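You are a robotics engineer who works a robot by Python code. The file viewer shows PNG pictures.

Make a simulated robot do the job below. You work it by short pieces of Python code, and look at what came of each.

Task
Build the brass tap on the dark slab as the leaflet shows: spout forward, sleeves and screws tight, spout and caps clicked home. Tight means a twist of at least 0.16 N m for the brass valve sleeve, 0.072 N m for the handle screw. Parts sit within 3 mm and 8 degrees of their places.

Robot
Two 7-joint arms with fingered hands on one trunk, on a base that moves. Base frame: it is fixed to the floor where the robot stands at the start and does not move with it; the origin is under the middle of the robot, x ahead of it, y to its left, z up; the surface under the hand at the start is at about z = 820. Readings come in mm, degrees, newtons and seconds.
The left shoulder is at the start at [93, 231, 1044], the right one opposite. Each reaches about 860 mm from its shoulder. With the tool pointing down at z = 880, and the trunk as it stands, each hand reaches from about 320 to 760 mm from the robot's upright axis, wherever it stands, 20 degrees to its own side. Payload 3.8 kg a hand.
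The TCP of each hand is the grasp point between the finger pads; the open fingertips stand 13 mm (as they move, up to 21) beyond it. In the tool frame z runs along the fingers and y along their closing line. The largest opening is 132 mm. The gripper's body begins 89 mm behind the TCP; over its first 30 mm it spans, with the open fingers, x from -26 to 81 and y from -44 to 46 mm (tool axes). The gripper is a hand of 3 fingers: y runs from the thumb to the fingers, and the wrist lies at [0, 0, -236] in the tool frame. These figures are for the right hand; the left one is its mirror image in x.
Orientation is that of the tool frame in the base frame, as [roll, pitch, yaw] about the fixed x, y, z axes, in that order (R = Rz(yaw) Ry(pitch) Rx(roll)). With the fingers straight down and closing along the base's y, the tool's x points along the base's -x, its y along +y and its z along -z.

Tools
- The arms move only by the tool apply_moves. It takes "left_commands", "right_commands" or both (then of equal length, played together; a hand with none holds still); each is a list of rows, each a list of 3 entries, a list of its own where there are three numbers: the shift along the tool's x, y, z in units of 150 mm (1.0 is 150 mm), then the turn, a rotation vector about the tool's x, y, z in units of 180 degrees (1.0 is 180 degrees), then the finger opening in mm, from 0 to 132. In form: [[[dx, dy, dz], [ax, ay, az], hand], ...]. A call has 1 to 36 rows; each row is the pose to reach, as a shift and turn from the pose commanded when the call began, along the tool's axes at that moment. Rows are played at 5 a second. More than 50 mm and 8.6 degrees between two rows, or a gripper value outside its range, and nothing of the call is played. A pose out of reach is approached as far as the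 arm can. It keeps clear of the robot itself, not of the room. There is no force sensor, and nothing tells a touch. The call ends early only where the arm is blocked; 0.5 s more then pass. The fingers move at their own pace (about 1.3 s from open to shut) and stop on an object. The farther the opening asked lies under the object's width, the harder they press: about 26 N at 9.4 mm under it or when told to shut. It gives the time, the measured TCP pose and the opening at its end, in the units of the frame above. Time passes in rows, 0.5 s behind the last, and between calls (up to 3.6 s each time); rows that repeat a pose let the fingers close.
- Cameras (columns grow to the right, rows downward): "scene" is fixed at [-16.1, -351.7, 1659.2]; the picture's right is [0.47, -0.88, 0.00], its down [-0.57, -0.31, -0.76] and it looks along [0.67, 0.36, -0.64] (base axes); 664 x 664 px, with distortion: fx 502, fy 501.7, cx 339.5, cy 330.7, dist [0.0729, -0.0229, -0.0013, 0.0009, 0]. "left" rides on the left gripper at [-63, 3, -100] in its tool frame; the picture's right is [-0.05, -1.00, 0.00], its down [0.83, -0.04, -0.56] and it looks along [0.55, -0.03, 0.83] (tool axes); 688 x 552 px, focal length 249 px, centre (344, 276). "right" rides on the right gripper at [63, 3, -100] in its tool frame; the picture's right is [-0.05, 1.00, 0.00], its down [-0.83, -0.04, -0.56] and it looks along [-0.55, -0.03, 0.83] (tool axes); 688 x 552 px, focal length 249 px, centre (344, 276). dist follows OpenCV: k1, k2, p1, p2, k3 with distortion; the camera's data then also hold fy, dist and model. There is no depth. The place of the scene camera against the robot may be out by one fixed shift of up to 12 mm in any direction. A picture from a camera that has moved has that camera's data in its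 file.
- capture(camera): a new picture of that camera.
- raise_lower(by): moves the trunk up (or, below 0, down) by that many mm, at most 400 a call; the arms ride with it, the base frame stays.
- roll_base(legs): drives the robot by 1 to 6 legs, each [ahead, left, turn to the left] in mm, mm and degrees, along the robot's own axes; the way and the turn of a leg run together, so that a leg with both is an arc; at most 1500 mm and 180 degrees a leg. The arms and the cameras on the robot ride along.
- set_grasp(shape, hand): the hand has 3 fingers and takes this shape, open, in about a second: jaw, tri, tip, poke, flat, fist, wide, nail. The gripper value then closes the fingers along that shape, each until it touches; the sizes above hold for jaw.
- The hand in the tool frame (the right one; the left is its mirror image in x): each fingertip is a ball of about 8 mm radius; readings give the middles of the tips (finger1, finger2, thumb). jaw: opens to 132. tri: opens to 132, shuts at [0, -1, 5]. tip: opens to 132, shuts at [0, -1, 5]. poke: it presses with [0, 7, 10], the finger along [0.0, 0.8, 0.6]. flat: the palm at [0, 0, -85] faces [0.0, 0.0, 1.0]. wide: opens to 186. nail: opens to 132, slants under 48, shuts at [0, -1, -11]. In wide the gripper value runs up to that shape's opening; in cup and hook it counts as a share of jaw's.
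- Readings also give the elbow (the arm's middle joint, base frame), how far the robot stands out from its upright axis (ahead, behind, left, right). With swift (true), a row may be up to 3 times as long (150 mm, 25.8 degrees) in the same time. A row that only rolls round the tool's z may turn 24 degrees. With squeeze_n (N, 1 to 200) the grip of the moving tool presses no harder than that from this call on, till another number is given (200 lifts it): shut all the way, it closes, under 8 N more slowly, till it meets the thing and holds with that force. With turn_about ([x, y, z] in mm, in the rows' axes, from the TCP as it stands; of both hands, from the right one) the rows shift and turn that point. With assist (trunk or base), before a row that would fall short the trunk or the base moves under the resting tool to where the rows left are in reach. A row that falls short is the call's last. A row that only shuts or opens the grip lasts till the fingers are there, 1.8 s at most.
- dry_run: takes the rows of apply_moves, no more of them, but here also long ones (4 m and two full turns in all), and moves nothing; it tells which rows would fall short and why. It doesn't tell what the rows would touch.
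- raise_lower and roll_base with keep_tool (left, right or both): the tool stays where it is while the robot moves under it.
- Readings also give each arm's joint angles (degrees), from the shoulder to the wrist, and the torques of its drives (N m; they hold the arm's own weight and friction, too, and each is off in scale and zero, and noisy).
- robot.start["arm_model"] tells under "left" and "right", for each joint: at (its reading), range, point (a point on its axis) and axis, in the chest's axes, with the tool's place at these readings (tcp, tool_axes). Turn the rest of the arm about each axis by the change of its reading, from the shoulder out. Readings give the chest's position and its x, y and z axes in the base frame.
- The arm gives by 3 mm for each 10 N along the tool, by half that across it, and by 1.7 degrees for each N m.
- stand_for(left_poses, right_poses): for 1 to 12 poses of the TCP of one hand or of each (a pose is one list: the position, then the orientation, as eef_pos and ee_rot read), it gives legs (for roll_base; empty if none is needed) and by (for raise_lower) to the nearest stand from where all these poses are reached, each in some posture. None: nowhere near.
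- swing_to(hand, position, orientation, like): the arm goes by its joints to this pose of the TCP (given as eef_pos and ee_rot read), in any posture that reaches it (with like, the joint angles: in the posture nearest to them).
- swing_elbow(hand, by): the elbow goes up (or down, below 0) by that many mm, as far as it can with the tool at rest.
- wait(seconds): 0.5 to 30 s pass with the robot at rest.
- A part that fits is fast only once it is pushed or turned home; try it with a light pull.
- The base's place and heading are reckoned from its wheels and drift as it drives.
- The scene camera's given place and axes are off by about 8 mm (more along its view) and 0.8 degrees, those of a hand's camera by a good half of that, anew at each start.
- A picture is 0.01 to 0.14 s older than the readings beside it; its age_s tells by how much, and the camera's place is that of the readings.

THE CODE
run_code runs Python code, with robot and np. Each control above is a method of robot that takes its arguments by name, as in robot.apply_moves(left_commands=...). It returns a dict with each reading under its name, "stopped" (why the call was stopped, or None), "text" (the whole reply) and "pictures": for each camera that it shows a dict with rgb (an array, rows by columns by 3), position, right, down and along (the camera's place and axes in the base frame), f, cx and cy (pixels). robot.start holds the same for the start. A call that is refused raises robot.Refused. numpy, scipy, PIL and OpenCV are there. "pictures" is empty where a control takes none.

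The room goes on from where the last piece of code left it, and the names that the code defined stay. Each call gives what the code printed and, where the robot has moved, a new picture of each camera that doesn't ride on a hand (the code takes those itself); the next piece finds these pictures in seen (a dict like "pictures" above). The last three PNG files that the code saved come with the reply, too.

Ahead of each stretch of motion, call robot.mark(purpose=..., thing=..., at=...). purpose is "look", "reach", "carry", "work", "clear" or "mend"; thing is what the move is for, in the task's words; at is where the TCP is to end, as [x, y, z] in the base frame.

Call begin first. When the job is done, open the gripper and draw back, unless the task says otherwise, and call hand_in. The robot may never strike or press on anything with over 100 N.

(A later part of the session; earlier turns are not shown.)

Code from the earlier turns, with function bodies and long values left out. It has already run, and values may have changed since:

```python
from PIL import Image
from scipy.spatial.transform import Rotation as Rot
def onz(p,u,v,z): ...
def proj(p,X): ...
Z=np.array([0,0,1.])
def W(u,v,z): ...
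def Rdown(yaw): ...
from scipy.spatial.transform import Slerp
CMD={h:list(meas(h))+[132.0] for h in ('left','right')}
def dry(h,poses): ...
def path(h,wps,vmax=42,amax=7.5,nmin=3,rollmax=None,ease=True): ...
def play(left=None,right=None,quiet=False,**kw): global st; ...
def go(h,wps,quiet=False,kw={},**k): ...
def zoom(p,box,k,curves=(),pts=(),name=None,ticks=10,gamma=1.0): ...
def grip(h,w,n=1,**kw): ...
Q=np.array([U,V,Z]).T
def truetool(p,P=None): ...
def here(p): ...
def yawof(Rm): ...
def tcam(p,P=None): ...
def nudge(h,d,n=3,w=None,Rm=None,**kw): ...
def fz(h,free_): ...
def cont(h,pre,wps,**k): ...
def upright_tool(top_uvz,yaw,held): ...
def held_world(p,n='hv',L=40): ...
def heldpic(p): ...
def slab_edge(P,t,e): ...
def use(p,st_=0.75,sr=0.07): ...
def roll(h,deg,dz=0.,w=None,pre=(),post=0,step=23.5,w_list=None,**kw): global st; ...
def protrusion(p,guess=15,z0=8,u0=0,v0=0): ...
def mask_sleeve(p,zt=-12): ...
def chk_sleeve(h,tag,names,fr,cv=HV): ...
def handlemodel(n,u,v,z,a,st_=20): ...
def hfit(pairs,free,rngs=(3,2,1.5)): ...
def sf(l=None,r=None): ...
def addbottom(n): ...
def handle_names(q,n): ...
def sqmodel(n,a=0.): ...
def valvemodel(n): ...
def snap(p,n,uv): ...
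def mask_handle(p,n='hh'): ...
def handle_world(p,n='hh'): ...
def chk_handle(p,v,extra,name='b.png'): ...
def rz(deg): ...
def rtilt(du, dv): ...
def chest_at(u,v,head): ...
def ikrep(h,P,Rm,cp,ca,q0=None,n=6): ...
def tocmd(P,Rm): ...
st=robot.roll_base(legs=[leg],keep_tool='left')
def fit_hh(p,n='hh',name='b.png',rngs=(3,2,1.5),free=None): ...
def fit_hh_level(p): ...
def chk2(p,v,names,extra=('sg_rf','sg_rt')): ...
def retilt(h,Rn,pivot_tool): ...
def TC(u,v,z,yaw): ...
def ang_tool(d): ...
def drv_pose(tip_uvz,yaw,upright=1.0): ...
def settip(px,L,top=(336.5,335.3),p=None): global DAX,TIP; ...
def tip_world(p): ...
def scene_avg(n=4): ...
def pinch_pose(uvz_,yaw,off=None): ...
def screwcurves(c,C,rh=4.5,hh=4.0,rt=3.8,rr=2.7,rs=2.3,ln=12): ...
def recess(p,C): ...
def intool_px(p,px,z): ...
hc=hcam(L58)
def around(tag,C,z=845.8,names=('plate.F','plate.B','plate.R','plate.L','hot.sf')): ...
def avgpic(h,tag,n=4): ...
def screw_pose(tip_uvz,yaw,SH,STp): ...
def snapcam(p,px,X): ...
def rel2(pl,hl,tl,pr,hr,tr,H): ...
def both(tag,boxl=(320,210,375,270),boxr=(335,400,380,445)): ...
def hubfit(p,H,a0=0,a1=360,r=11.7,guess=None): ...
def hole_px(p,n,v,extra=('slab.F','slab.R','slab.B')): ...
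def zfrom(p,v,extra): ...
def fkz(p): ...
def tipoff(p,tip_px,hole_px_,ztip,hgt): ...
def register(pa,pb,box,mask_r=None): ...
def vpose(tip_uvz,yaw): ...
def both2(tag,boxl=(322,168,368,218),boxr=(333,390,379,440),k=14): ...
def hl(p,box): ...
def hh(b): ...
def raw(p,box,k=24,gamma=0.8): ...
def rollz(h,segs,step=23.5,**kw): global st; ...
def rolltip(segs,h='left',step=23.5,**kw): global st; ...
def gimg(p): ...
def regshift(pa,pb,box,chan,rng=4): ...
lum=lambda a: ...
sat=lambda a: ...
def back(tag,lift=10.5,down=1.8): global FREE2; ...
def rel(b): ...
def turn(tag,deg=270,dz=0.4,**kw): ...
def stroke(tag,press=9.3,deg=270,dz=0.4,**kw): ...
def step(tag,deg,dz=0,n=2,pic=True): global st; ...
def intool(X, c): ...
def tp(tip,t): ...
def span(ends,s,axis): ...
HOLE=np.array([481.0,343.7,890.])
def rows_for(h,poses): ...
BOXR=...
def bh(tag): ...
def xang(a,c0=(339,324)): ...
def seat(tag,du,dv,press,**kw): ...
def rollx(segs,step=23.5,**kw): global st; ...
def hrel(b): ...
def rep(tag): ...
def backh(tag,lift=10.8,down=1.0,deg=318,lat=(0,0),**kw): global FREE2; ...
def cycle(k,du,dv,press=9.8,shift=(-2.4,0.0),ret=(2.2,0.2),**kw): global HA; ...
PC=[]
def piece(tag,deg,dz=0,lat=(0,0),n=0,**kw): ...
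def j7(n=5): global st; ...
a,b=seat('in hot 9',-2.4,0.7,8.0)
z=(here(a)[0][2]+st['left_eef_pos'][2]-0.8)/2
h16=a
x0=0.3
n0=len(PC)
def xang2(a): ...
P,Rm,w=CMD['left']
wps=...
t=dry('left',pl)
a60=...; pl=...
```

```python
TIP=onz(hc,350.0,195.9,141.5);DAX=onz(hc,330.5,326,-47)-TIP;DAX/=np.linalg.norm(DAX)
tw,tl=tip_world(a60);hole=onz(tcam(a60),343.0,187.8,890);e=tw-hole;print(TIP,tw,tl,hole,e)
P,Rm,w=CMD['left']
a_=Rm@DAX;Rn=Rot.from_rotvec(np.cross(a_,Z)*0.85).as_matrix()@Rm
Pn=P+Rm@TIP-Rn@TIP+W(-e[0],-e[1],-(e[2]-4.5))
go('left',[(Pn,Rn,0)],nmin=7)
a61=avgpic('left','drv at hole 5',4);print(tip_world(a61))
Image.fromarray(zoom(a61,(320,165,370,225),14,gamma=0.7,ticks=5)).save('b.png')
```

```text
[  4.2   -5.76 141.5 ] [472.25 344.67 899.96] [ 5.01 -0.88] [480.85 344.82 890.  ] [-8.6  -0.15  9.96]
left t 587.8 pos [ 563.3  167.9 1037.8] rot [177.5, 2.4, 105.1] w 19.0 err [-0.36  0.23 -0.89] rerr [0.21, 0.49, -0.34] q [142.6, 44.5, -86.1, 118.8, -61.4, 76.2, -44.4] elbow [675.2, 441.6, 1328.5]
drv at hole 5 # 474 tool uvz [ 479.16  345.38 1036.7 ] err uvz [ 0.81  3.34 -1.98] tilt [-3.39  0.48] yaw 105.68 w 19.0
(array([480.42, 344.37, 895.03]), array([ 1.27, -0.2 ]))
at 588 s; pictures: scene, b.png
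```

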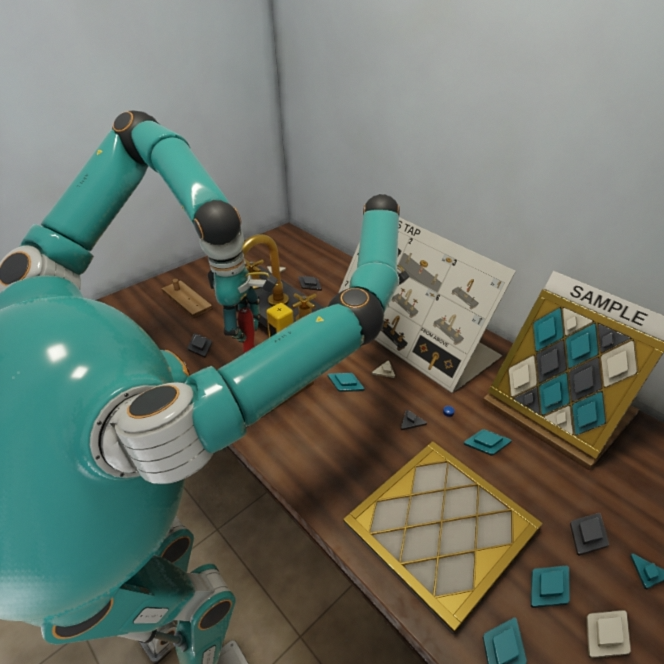

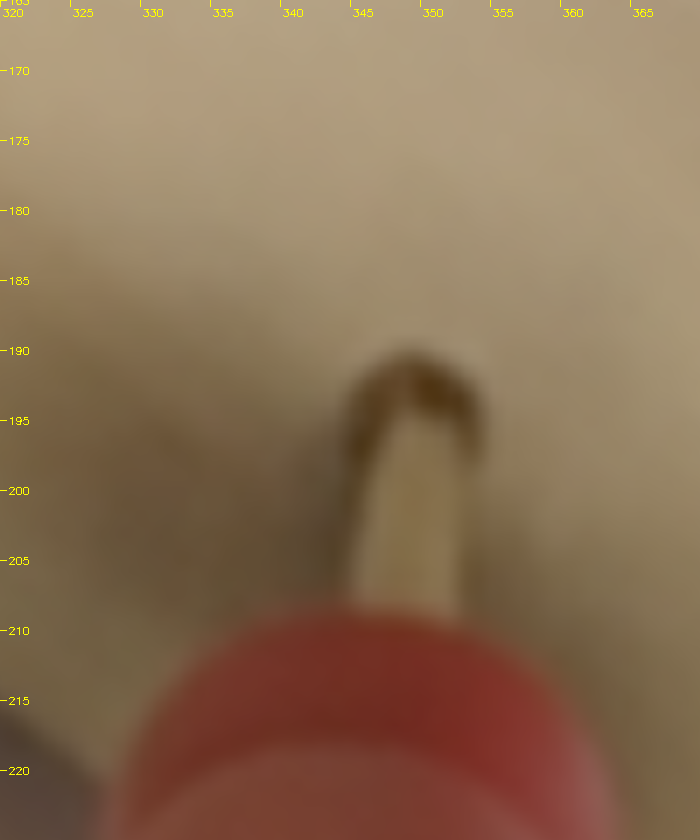

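```python
import inspect
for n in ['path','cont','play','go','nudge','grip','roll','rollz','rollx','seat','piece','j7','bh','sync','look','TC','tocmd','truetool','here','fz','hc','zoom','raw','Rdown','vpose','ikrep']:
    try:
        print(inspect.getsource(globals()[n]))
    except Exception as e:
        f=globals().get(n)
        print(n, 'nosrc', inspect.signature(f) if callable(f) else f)
print(CMD)
print(st.keys() if hasattr(st,'keys') else st)
```

```text
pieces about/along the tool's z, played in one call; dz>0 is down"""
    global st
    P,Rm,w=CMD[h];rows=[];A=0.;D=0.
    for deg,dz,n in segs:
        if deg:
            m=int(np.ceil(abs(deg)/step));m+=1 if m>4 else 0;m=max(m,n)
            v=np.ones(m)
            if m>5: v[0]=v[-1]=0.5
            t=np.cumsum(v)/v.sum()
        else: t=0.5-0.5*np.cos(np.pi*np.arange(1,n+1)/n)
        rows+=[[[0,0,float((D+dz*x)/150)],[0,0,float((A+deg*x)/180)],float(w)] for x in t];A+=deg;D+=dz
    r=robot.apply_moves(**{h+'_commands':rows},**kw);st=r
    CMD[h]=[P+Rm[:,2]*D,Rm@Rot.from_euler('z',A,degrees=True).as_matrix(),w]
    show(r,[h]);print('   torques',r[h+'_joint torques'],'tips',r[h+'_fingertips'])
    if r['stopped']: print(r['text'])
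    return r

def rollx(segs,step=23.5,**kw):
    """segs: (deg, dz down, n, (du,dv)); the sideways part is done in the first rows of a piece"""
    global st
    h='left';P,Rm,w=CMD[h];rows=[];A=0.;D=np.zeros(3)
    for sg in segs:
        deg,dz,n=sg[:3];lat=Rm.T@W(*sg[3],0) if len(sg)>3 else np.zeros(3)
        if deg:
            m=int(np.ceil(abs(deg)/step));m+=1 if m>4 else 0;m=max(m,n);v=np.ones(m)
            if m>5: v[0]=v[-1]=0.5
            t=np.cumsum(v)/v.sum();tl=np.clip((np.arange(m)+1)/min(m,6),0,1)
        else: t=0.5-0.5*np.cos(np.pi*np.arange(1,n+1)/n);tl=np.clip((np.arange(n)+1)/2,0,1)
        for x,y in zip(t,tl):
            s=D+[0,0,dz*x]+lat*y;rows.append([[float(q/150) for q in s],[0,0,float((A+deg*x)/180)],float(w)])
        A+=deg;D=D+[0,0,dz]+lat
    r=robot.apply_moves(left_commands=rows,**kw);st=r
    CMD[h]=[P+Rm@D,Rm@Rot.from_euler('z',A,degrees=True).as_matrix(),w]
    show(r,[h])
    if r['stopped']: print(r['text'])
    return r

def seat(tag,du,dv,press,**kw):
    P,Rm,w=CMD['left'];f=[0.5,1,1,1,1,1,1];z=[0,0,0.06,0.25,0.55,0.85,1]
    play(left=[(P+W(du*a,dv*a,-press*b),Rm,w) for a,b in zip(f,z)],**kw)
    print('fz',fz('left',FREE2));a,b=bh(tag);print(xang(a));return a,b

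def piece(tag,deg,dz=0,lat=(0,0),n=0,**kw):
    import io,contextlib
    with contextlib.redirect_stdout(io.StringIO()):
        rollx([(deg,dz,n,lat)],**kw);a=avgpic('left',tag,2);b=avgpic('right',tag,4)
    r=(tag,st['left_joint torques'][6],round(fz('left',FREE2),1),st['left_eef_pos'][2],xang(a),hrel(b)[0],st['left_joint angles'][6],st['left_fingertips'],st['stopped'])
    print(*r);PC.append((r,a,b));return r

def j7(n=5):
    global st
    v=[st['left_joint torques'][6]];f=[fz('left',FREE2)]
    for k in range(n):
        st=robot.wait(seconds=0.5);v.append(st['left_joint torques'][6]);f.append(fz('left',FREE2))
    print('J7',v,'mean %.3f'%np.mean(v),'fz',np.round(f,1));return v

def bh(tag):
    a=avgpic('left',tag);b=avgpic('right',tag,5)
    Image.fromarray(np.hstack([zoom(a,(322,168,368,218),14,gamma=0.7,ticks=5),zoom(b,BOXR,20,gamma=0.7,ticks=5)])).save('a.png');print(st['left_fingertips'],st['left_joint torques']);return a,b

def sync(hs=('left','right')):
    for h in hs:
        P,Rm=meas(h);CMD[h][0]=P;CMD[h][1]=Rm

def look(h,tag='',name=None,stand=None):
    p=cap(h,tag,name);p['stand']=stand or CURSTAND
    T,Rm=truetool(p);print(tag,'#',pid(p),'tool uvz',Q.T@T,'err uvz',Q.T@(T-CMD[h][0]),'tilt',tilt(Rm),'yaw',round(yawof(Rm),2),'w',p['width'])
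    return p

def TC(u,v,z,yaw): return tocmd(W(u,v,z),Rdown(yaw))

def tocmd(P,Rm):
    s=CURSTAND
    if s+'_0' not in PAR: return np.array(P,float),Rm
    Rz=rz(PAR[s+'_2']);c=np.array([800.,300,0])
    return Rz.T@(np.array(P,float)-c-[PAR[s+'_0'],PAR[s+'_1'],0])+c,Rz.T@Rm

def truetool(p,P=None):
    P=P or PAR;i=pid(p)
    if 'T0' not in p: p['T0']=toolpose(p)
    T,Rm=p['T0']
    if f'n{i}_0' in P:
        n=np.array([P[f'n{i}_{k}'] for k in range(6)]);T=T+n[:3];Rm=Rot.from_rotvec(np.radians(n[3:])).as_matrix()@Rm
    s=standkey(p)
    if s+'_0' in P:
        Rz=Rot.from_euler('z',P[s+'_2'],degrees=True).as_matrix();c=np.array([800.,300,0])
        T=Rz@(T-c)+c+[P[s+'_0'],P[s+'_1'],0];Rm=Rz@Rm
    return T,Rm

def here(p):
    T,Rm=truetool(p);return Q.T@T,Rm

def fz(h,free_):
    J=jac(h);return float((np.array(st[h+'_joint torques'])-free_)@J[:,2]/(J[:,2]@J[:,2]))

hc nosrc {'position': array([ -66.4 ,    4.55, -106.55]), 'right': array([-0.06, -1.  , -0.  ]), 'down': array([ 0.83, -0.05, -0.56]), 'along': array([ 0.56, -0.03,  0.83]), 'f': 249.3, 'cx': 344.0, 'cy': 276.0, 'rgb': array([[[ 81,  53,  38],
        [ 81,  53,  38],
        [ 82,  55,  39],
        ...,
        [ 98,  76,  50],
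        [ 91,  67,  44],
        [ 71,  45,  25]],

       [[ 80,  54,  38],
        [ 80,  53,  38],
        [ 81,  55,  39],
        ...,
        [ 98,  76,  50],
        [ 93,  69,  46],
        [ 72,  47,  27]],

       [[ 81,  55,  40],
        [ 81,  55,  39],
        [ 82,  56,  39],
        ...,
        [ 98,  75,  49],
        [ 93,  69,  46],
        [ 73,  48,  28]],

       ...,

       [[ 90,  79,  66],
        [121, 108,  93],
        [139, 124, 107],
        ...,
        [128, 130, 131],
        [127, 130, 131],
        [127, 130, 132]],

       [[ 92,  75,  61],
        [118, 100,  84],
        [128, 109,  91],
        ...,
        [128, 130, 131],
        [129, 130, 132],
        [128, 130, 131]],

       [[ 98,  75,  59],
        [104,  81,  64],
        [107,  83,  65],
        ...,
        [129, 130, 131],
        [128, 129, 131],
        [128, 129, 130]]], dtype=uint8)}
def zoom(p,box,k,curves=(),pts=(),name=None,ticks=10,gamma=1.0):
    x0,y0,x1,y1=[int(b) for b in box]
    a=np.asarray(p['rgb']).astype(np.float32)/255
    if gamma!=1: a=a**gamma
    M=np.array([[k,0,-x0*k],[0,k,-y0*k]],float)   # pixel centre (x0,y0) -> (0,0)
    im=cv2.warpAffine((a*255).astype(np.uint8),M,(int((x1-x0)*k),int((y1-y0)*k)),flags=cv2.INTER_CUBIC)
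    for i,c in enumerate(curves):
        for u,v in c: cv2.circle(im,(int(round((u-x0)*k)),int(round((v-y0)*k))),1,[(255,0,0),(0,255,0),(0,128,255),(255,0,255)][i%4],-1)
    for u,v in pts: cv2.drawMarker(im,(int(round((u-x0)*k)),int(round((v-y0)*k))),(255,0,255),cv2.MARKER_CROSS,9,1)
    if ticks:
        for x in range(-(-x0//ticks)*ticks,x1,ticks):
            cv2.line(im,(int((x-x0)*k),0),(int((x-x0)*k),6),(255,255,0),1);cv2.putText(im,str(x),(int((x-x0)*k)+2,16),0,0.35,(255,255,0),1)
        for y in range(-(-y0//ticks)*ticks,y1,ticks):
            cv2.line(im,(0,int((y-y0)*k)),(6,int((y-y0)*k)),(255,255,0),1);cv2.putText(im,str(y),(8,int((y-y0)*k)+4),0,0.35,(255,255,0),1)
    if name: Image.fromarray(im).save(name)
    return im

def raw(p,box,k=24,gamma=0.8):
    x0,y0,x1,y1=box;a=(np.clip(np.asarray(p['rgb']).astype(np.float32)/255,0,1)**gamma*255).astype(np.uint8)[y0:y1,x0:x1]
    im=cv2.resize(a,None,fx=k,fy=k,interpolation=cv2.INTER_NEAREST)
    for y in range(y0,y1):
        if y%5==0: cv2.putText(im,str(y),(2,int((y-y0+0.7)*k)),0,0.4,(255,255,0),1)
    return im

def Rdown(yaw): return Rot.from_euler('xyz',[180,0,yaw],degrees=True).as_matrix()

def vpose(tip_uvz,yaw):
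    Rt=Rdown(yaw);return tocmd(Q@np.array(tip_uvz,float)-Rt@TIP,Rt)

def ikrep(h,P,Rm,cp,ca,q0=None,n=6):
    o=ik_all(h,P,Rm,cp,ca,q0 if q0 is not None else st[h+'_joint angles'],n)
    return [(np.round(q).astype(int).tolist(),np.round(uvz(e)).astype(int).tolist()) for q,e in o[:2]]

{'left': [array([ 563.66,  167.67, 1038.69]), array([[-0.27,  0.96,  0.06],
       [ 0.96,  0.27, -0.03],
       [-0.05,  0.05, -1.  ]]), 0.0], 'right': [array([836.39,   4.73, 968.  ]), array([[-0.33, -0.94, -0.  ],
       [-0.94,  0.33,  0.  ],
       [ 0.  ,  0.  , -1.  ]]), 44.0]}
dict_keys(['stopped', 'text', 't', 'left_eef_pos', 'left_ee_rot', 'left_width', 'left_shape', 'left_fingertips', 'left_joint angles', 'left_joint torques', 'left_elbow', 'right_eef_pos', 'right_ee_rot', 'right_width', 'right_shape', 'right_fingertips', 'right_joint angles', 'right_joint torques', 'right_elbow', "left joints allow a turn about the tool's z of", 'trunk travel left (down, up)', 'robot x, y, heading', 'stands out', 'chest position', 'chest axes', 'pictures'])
at 588 s; pictures: none, as the robot has not moved
```

```python
a=avgpic('left','b0');b=avgpic('right','b0r',3)
s=robot.capture(camera='scene')['pictures']['scene']
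Image.fromarray(np.hstack([a['rgb'],b['rgb']])).save('a.png')
zoom(a,(310,150,390,230),10,gamma=0.7,name='b.png')
Image.fromarray(s['rgb']).resize((996,996)).save('c.png')
```

```text
b0 # 475 tool uvz [ 479.16  345.38 1036.7 ] err uvz [ 0.81  3.34 -1.98] tilt [-3.39  0.48] yaw 105.68 w 19.0
b0r # 476 tool uvz [792.2  281.94 968.  ] err uvz [2.92 5.17 0.  ] tilt [ 0.02 -0.09] yaw 251.01 w 43.4
Traceback (most recent call last):
  File "code326", line 3, in <module>
    Image.fromarray(np.hstack([a['rgb'],b['rgb']])).save('a.png')
    ~~~~~~~~~~~~~~~^^^^^^^^^^^^^^^^^^^^^^^^^^^^^^^^
TypeError: Cannot handle this data type: (1, 1, 3), <f4
at 588 s; pictures: none, as the robot has not moved
```

```python
u8=lambda p:np.clip(np.asarray(p['rgb']),0,255).astype(np.uint8)
Image.fromarray(np.hstack([u8(a),u8(b)])).save('a.png')
zoom(a,(310,150,390,230),10,gamma=0.7,name='b.png')
Image.fromarray(s['rgb']).resize((996,996)).save('c.png')
```

```text
at 588 s; pictures: a.png, b.png, c.png
```

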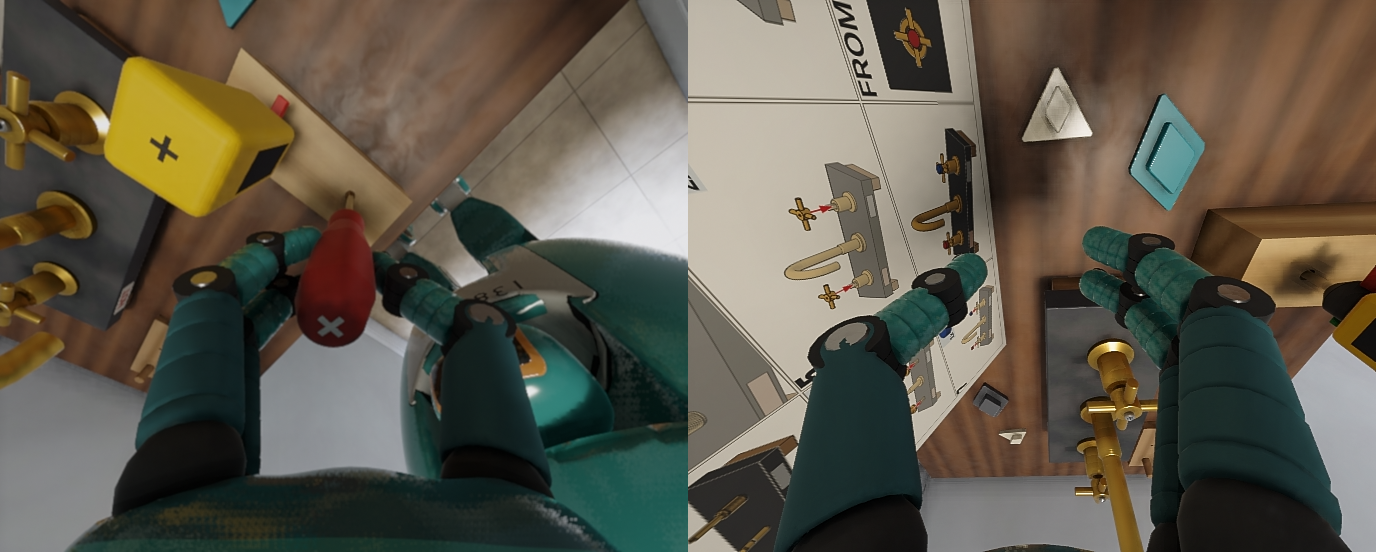

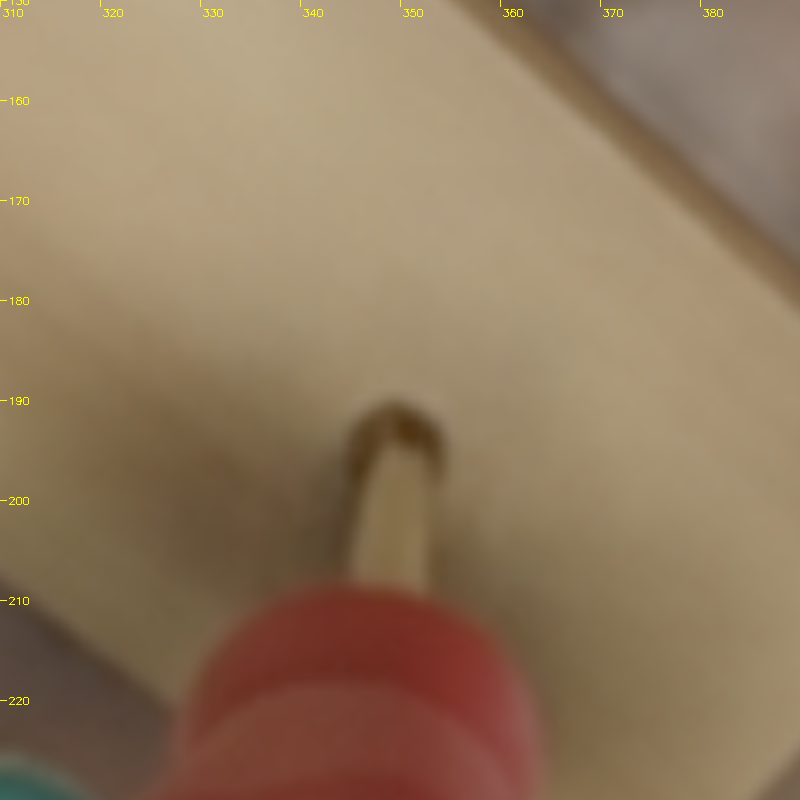

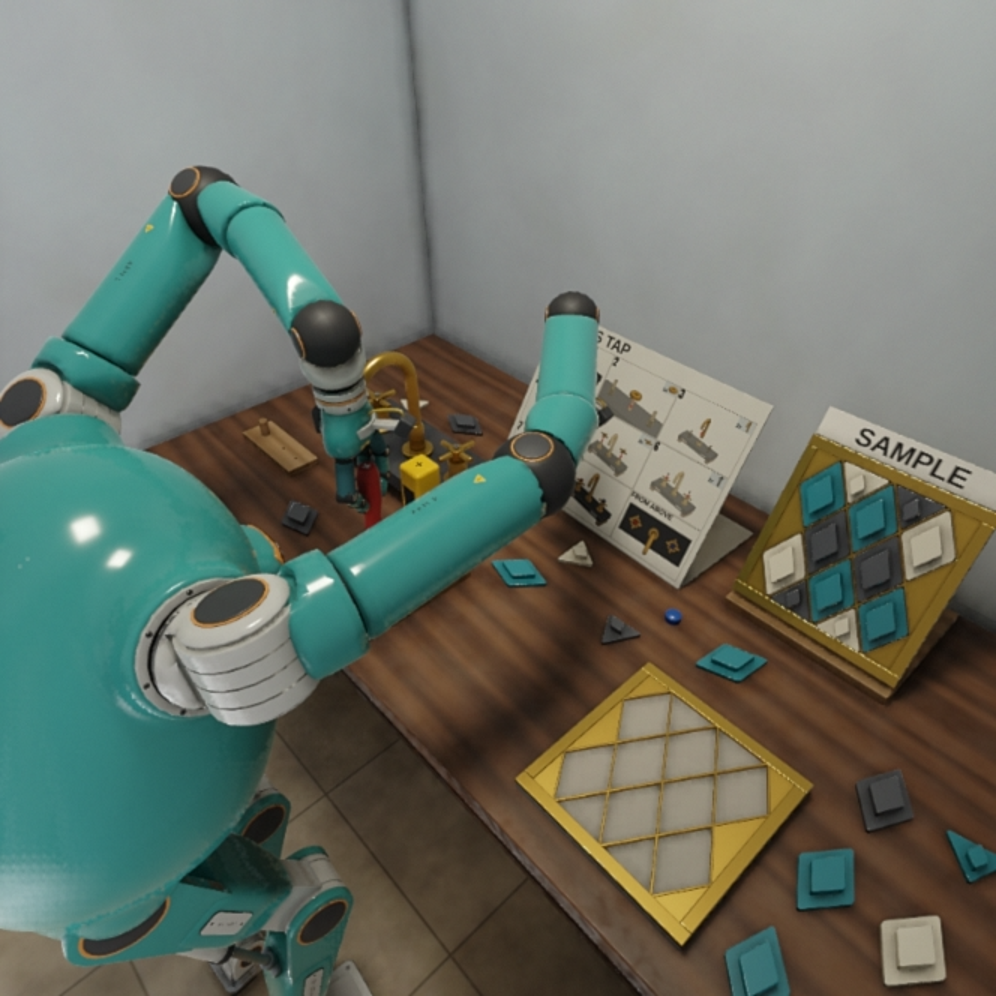

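```python
FREE3=np.array(st['left_joint torques'])
P,Rm,w=CMD['left']
robot.mark(purpose='mend',thing='red screwdriver',at=[float(x) for x in P+[0,0,-66]])
nudge('left',(0,0,-14),n=3)
print(fz('left',FREE3),st['left_fingertips'])
a=avgpic('left','b1',2);zoom(a,(310,150,390,230),10,gamma=0.7,name='b.png');
```

```text
left t 588.6 pos [ 563.5  168.  1024.1] rot [177.5, 2.4, 105.1] w 19.0 err [-0.16  0.33 -0.59] rerr [0.21, 0.49, -0.34] q [141.5, 44.0, -86.9, 120.0, -63.2, 74.9, -43.3] elbow [678.0, 436.8, 1325.6]
-0.23832048576108744 [[-12.3, 19.9, 6.0], [11.8, 13.9, 5.0], [0.3, -15.6, 3.4]]
b1 # 477 tool uvz [ 479.79  344.91 1023.69] err uvz [ 1.43  2.86 -0.99] tilt [-3.3   0.44] yaw 105.62 w 19.0
at 589 s; pictures: scene, b.png
```

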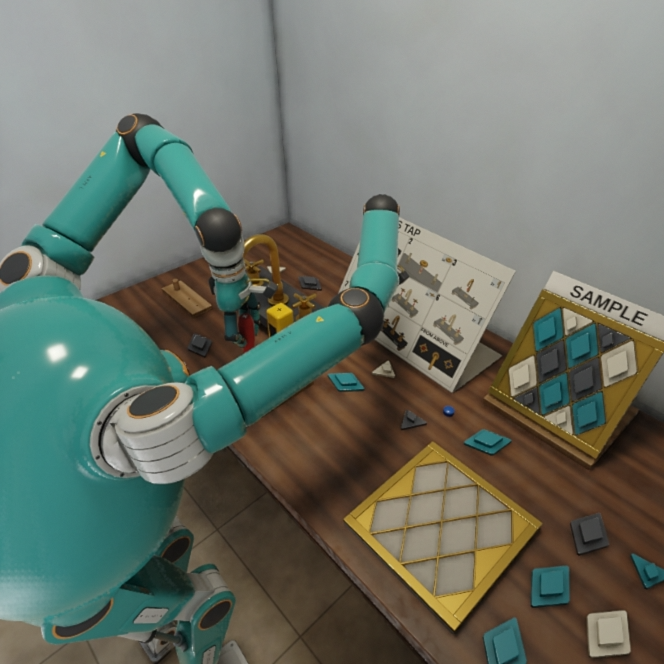

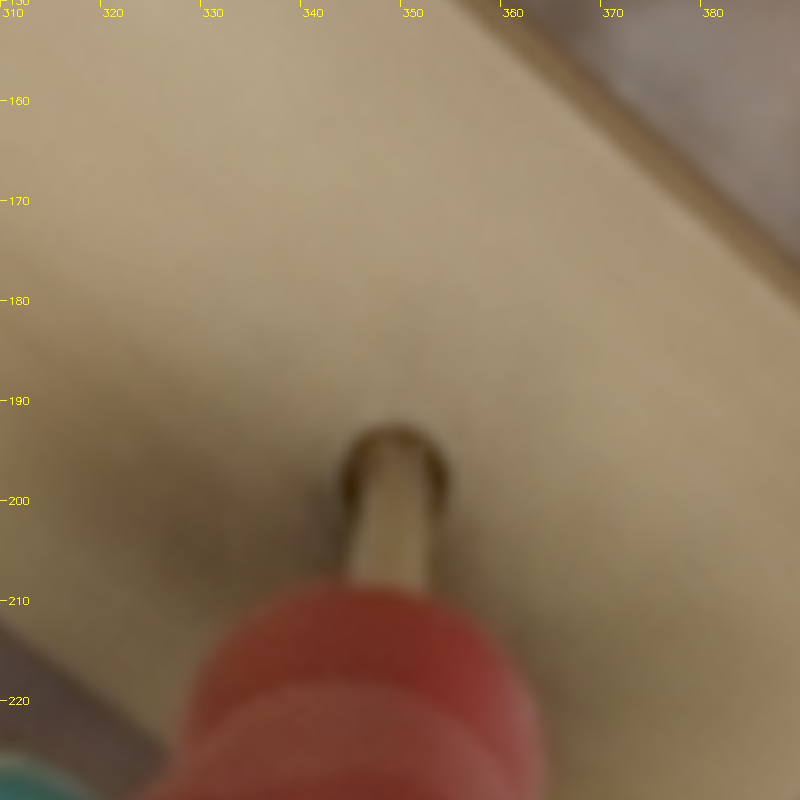

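```python
zoom(a,(20,20,340,300),3,gamma=0.8,name='b.png',ticks=20);
zoom(b,(560,180,688,400),4,gamma=0.7,name='a.png',ticks=20);
```

```text
at 589 s; pictures: b.png, a.png
```

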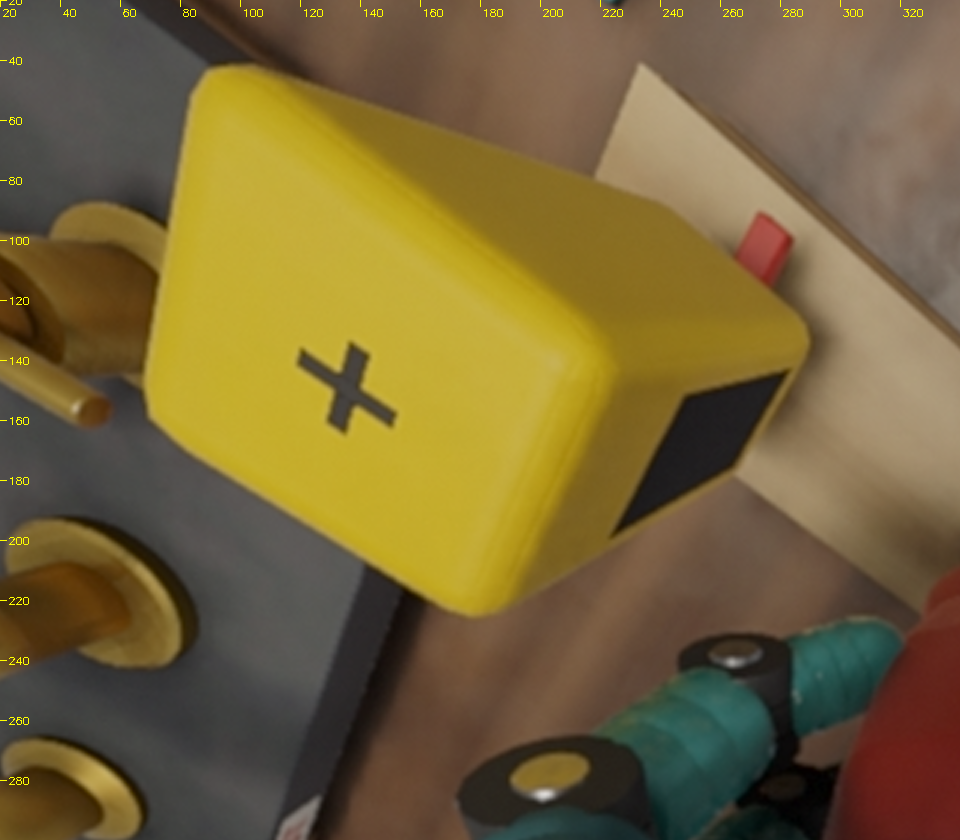

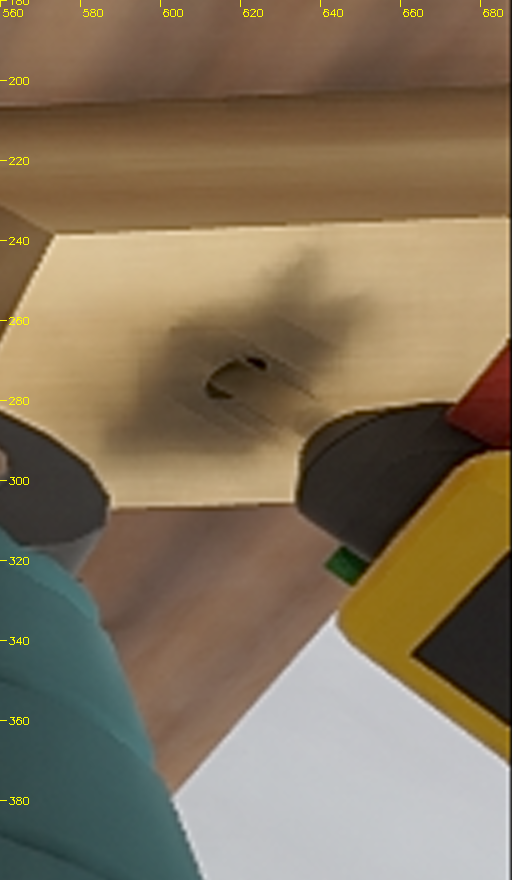

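```python
c=tcam(a)
for z in (1045,1040):
    print(z,[onz(c,x,y,z).round(1).tolist() for x,y in [(86,42),(218,132),(182,224),(68,156),(135,149)]])
for z in (930,940,950,960,970): print(z,[onz(c,x,y,z).round(1).tolist() for x,y in [(290,132),(240,88),(265,178),(280,95)]])
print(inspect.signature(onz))
```

```text
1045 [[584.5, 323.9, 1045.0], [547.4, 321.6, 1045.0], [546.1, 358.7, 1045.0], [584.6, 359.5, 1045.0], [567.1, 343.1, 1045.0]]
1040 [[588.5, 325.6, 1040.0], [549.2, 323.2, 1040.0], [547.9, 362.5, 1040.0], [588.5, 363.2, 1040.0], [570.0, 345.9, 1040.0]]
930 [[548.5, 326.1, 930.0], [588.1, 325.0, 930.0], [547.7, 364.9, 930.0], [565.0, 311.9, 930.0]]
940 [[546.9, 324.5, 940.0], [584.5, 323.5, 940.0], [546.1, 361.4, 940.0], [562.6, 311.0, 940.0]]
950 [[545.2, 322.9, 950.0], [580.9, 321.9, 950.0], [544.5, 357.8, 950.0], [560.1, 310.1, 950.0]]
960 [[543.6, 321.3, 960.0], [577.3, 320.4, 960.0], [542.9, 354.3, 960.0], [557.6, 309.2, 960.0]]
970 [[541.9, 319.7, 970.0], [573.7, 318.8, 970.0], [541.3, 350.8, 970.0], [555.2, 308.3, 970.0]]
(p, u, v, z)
at 589 s; pictures: none, as the robot has not moved
```

```python
nudge('left',(-0.4,0,-53),n=5)
print(fz('left',FREE3),st['left_fingertips'])
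grip('left',34)
print(st['left_fingertips'])
a=avgpic('left','b2',2)
Image.fromarray(u8(a)).resize((1376,1104),Image.BICUBIC).save('b.png')
```

```text
left t 590.1 pos [559.5 168.8 969.2] rot [177.5, 2.4, 105.1] w 18.6 err [-3.78  0.99 -2.49] rerr [0.21, 0.49, -0.34] q [138.4, 41.1, -91.6, 123.3, -70.4, 69.2, -38.8] elbow [686.6, 423.5, 1302.4]
-1.1751399710929846 [[-11.8, 20.2, 5.1], [12.7, 13.4, 4.6], [-0.1, -15.9, 2.6]]
left t 591.3 pos [559.5 168.7 969.3] rot [177.6, 2.3, 105.2] w 35.3 err [-3.78  0.89 -2.39] rerr [0.28, 0.62, -0.25] q [138.3, 41.1, -91.6, 123.2, -70.4, 69.1, -38.8] elbow [686.6, 423.5, 1302.4]
[[-12.7, 25.4, 4.8], [12.4, 24.5, 5.3], [-0.5, -25.8, 4.3]]
b2 # 478 tool uvz [477.08 344.53 969.68] err uvz [-0.88  2.48 -2.01] tilt [-3.3   0.57] yaw 105.73 w 35.3
at 591 s; pictures: scene, b.png
```

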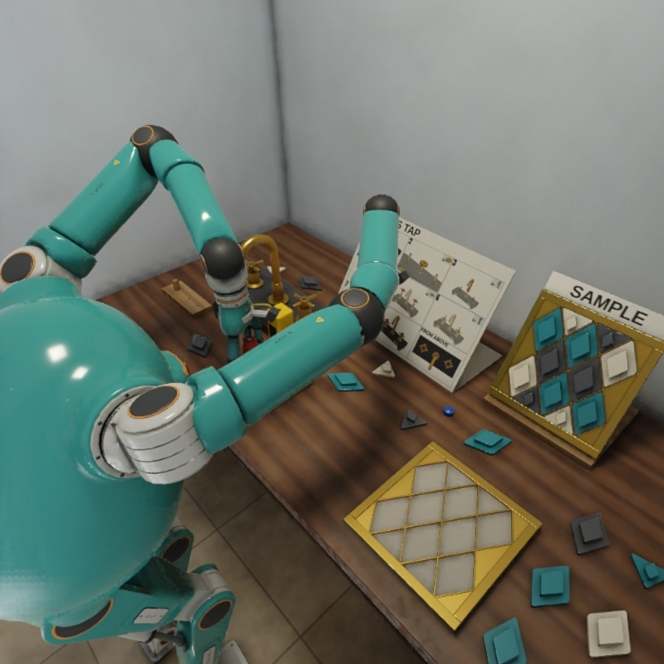

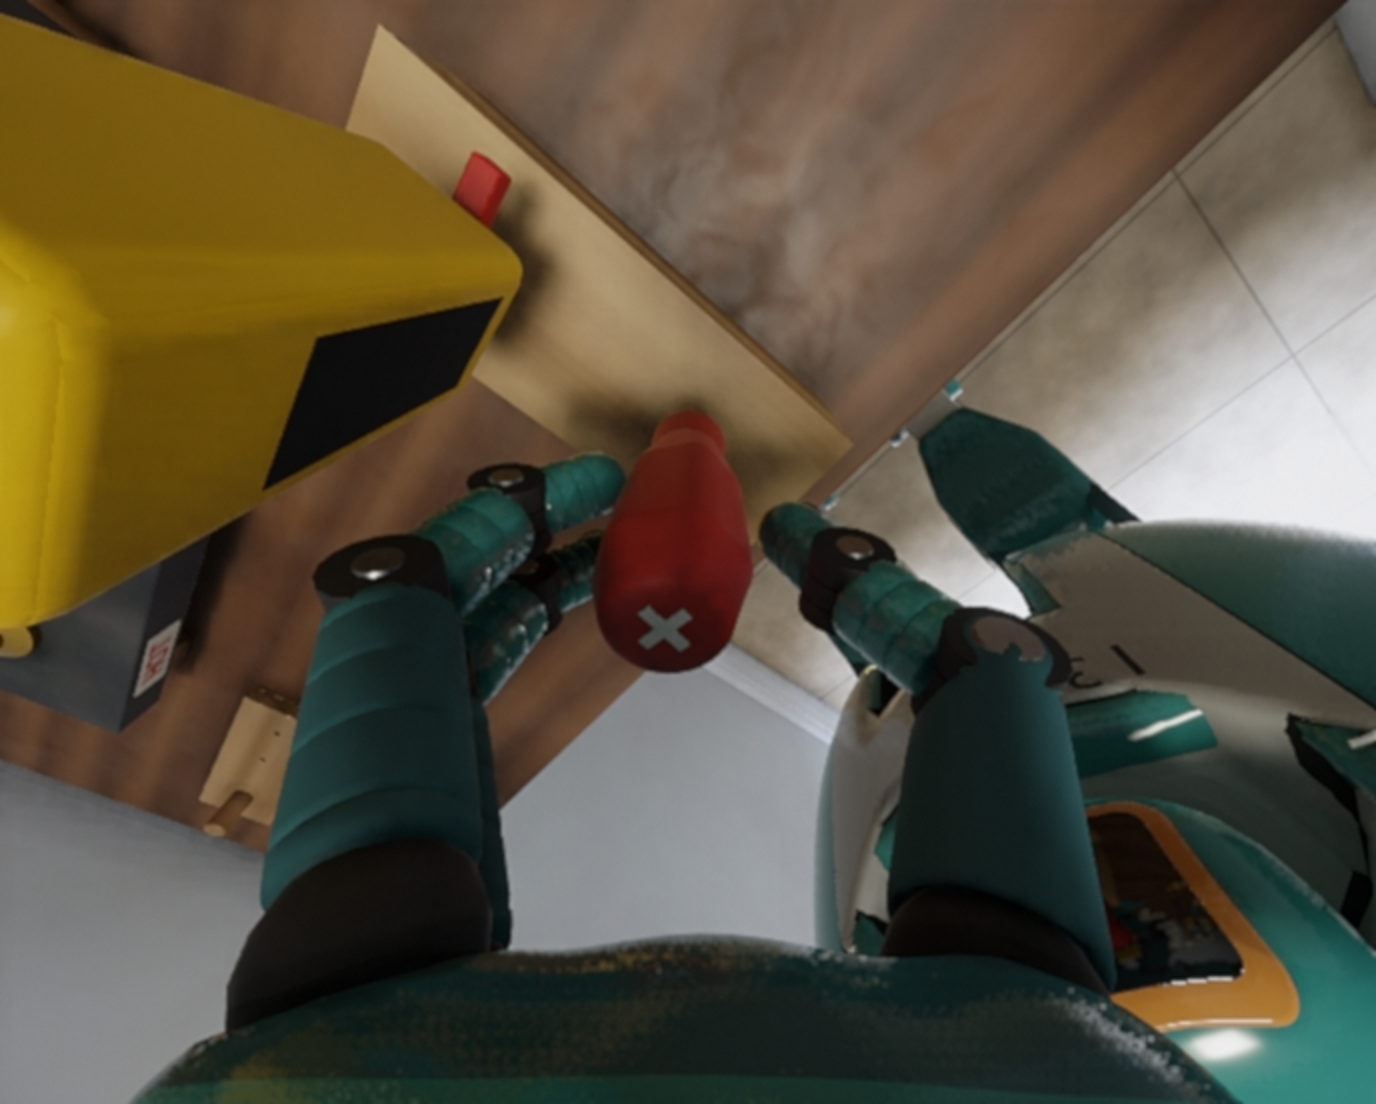

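```python
c=tcam(a)
zoom(a,(290,195,390,345),7,gamma=0.6,name='b.png')
top=onz(c,332.3,314.5,1016);print('top',top, 'in tool',intool(top,c))
for z in (919,926,933):
    print(z,[onz(c,x,y,z).round(1).tolist() for x,y in [(345,206),(326.5,222),(362,222)]])
print(onz(c,344.5,190,890), proj(c,np.array([481,344.3,890.])))
```

```text
top [ 484.6   339.37 1016.  ] in tool [-10.43   5.15 -45.76]
919 [[489.1, 332.3, 919.0], [492.2, 348.3, 919.0], [473.8, 333.5, 919.0]]
926 [[490.1, 330.6, 926.0], [493.1, 345.9, 926.0], [475.5, 331.8, 926.0]]
933 [[491.2, 328.9, 933.0], [493.9, 343.5, 933.0], [477.2, 330.1, 933.0]]
[492.41 330.24 890.  ] [[344.91 214.26]]
at 591 s; pictures: b.png
```

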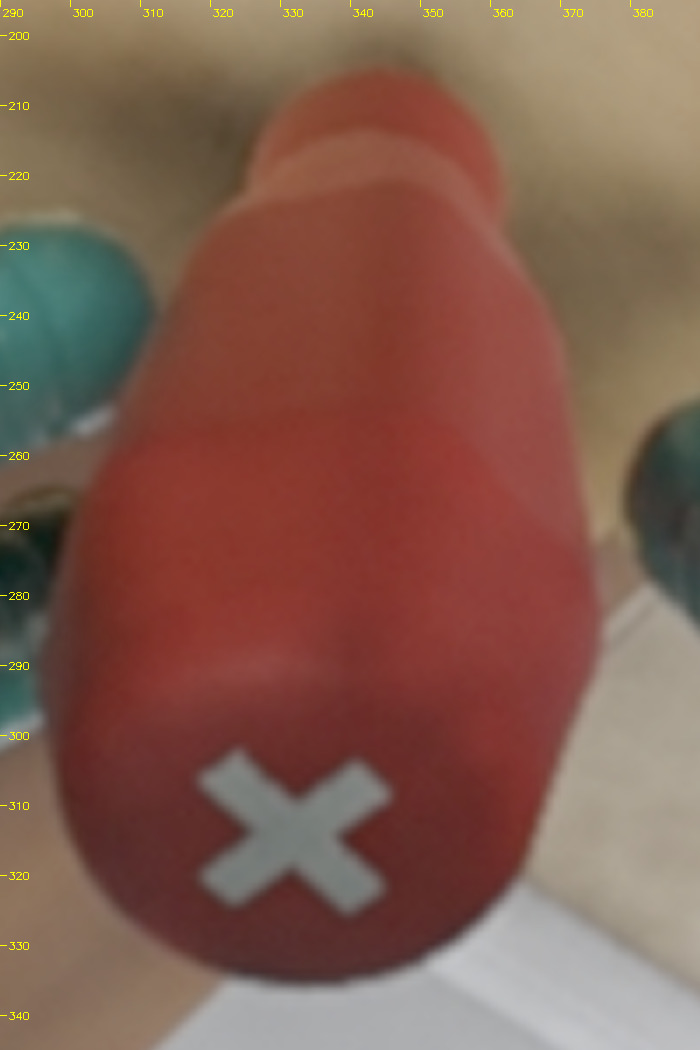

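```python
def Raxis(up_uv,yaw):
    up=Q@np.array([up_uv[0],up_uv[1],1.]);up/=np.linalg.norm(up)
    return Rot.from_rotvec(np.cross(Z,up)).as_matrix()@Rdown(yaw)
def relto(h,p,T_uvz,Rt):
    T,Rm=truetool(p);P,Rc,w=CMD[h]
    return P+(Q@np.array(T_uvz,float)-T), Rt@Rm.T@Rc
AXu=np.array([0.0196,-0.0237]);F0=np.array([482.7,341.7,919.])
def onaxis(z): return np.array([*(F0[:2]+AXu*(z-919)),z])
Rt=Raxis(AXu,116)
Td=onaxis(938)-Q.T@(Rt@np.array([0,1.7,0]))
P1,R1=relto('left',a,Td,Rt)
print(Td,P1,CMD['left'][0])
robot.mark(purpose='mend',thing='red screwdriver',at=[float(x) for x in P1+[0,0,-8]])
P0=CMD['left'][0];Pm=P1.copy();Pm[2]=P0[2]-6;Pm[:2]=P0[:2]+0.8*(P1[:2]-P0[:2])
Rm_=Slerp([0,1],Rot.from_matrix([CMD['left'][1],R1]))(0.8).as_matrix()
go('left',[(Pm,Rm_,34),(P1,R1,34)],vmax=10,amax=3.5)
a=avgpic('left','b3',2)
Image.fromarray(u8(a)).resize((1376,1104),Image.BICUBIC).save('b.png');print(st['left_joint torques'],st['left_fingertips'])
```

```text
[481.87 340.05 938.  ] [566.35 162.01 940.  ] [563.28 167.81 971.69]
left t 592.9 pos [566.  163.8 937.1] rot [179.4, -1.5, 115.3] w 35.2 err [-0.35  1.79 -2.9 ] rerr [0.09, 0.13, -0.41] q [134.8, 37.9, -94.8, 119.1, -70.2, 68.1, -32.0] elbow [694.4, 407.1, 1278.8]
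b3 # 479 tool uvz [484.1  341.95 936.34] err uvz [ 1.36  4.38 -3.66] tilt [ 0.68 -1.43] yaw 115.9 w 35.2
[9.67, 3.59, 4.75, -1.52, 0.03, 0.06, 0.06] [[-12.7, 25.4, 4.8], [12.4, 24.5, 5.3], [-0.5, -25.8, 4.3]]
at 593 s; pictures: scene, b.png
```

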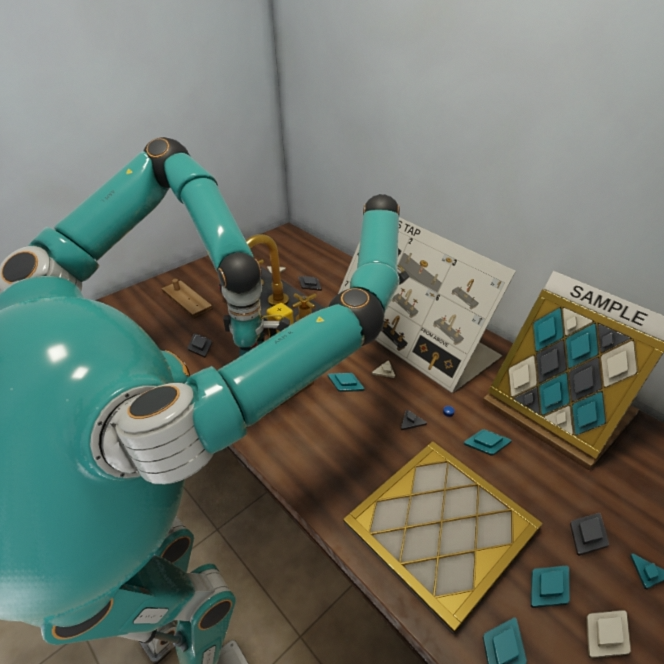

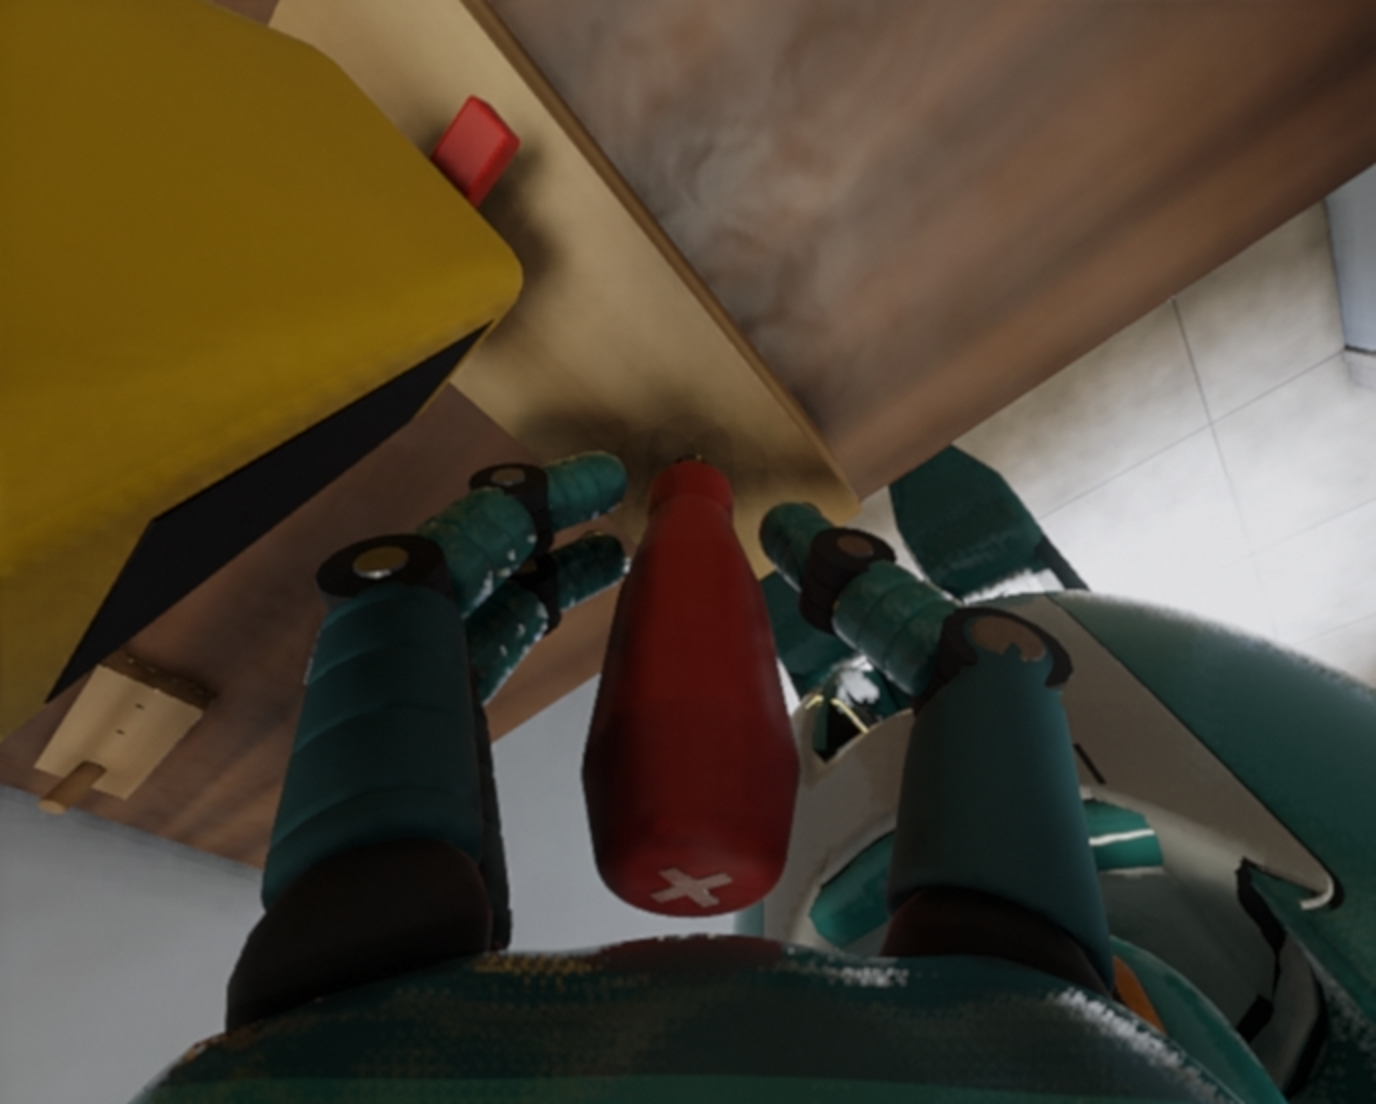

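```python
c=tcam(a)
for nm,X in (('top',onz(c,346,443,1016)),('flange near low',onz(c,345.5,230.5,919))): print(nm,X,intool(X,c))
FREE3=np.array(st['left_joint torques'])
P,Rm,w=CMD['left']
d=Rm@np.array([0,-1.3,5.5])
nudge('left',Q.T@d,n=3)
print(fz('left',FREE3),st['left_joint torques'])
a=avgpic('left','b4',2)
zoom(a,(280,210,420,490),4,gamma=0.6,name='b.png');
```

```text
top [ 486.31  339.27 1016.  ] [ -1.38   0.4  -79.72]
flange near low [493.41 333.61 919.  ] [-12.92   0.55  17.02]
left t 593.9 pos [563.3 162.3 932. ] rot [179.4, -1.4, 115.3] w 35.2 err [-1.88  0.71 -2.49] rerr [0.0, 0.09, -0.41] q [134.5, 37.4, -95.0, 119.1, -70.8, 67.8, -31.5] elbow [694.3, 400.4, 1280.5]
-0.49362565411680026 [9.61, 3.02, 4.66, -1.95, -0.05, 0.01, -0.02]
b4 # 480 tool uvz [482.04 341.06 931.94] err uvz [ 0.26  4.28 -2.54] tilt [ 0.61 -1.38] yaw 115.94 w 35.2
at 594 s; pictures: scene, b.png
```

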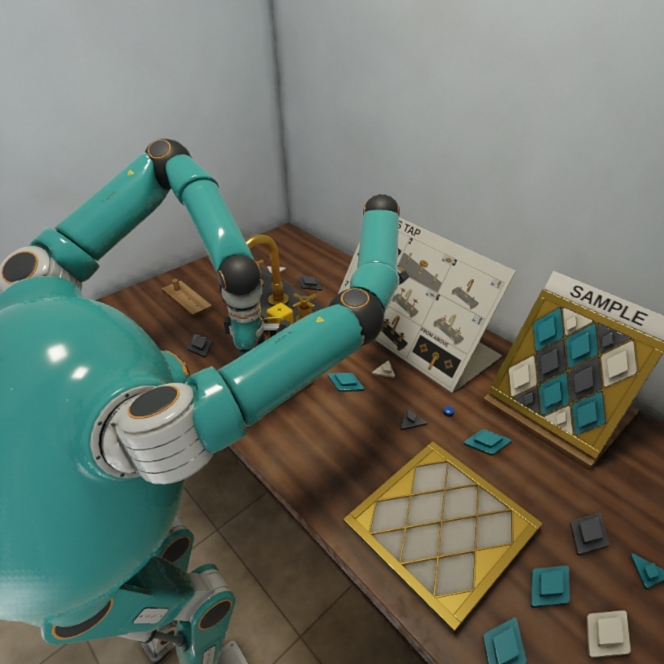

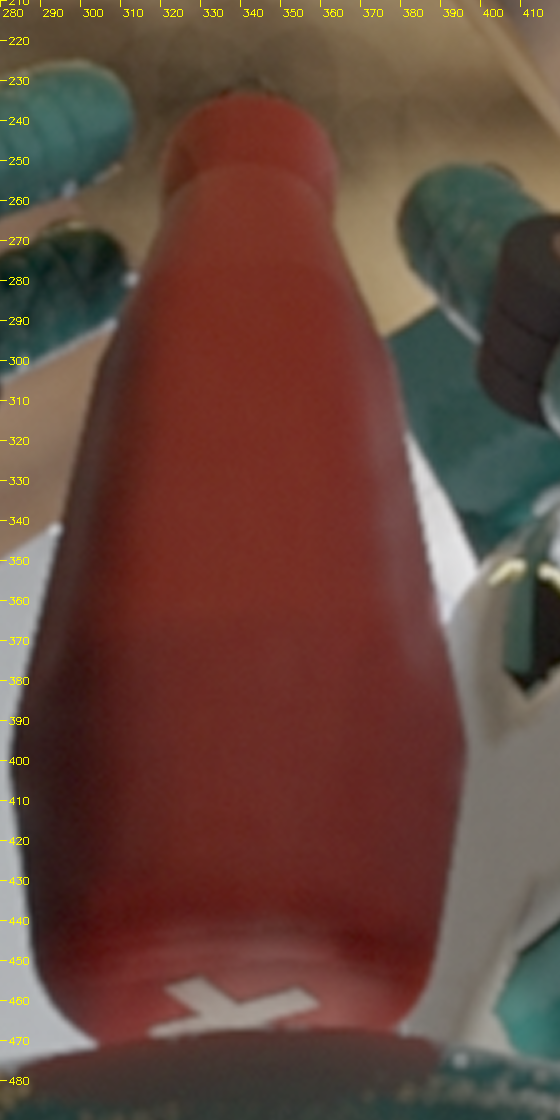

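```python
c=tcam(a)
for nm,X in (('top',onz(c,338.7,464,1016)),('flange near low',onz(c,342,233.3,919))): print(nm,X,intool(X,c))
P,Rm,w=CMD['left']
d=Rm@np.array([-0.8,0,4.0])
nudge('left',Q.T@d,n=3)
print(fz('left',FREE3),st['left_joint torques'])
a=avgpic('left','b5',2)
zoom(a,(280,210,420,490),4,gamma=0.6,name='b.png');
```

```text
top [ 485.77  339.13 1016.  ] [ -1.95   2.07 -84.11]
flange near low [492.9  333.74 919.  ] [-13.17   2.4   12.65]
left t 594.9 pos [564.4 161.2 928.9] rot [179.4, -1.4, 115.3] w 35.2 err [-1.13  0.23 -1.57] rerr [0.0, 0.09, -0.41] q [134.1, 36.9, -95.3, 118.9, -71.4, 67.5, -31.3] elbow [694.0, 400.7, 1277.2]
-1.1556437378339355 [9.46, 2.75, 4.62, -1.68, -0.01, 0.06, 0.06]
b5 # 481 tool uvz [482.24 338.44 927.79] err uvz [-0.07  2.12 -2.68] tilt [ 0.65 -1.26] yaw 115.88 w 35.2
at 595 s; pictures: scene, b.png
```

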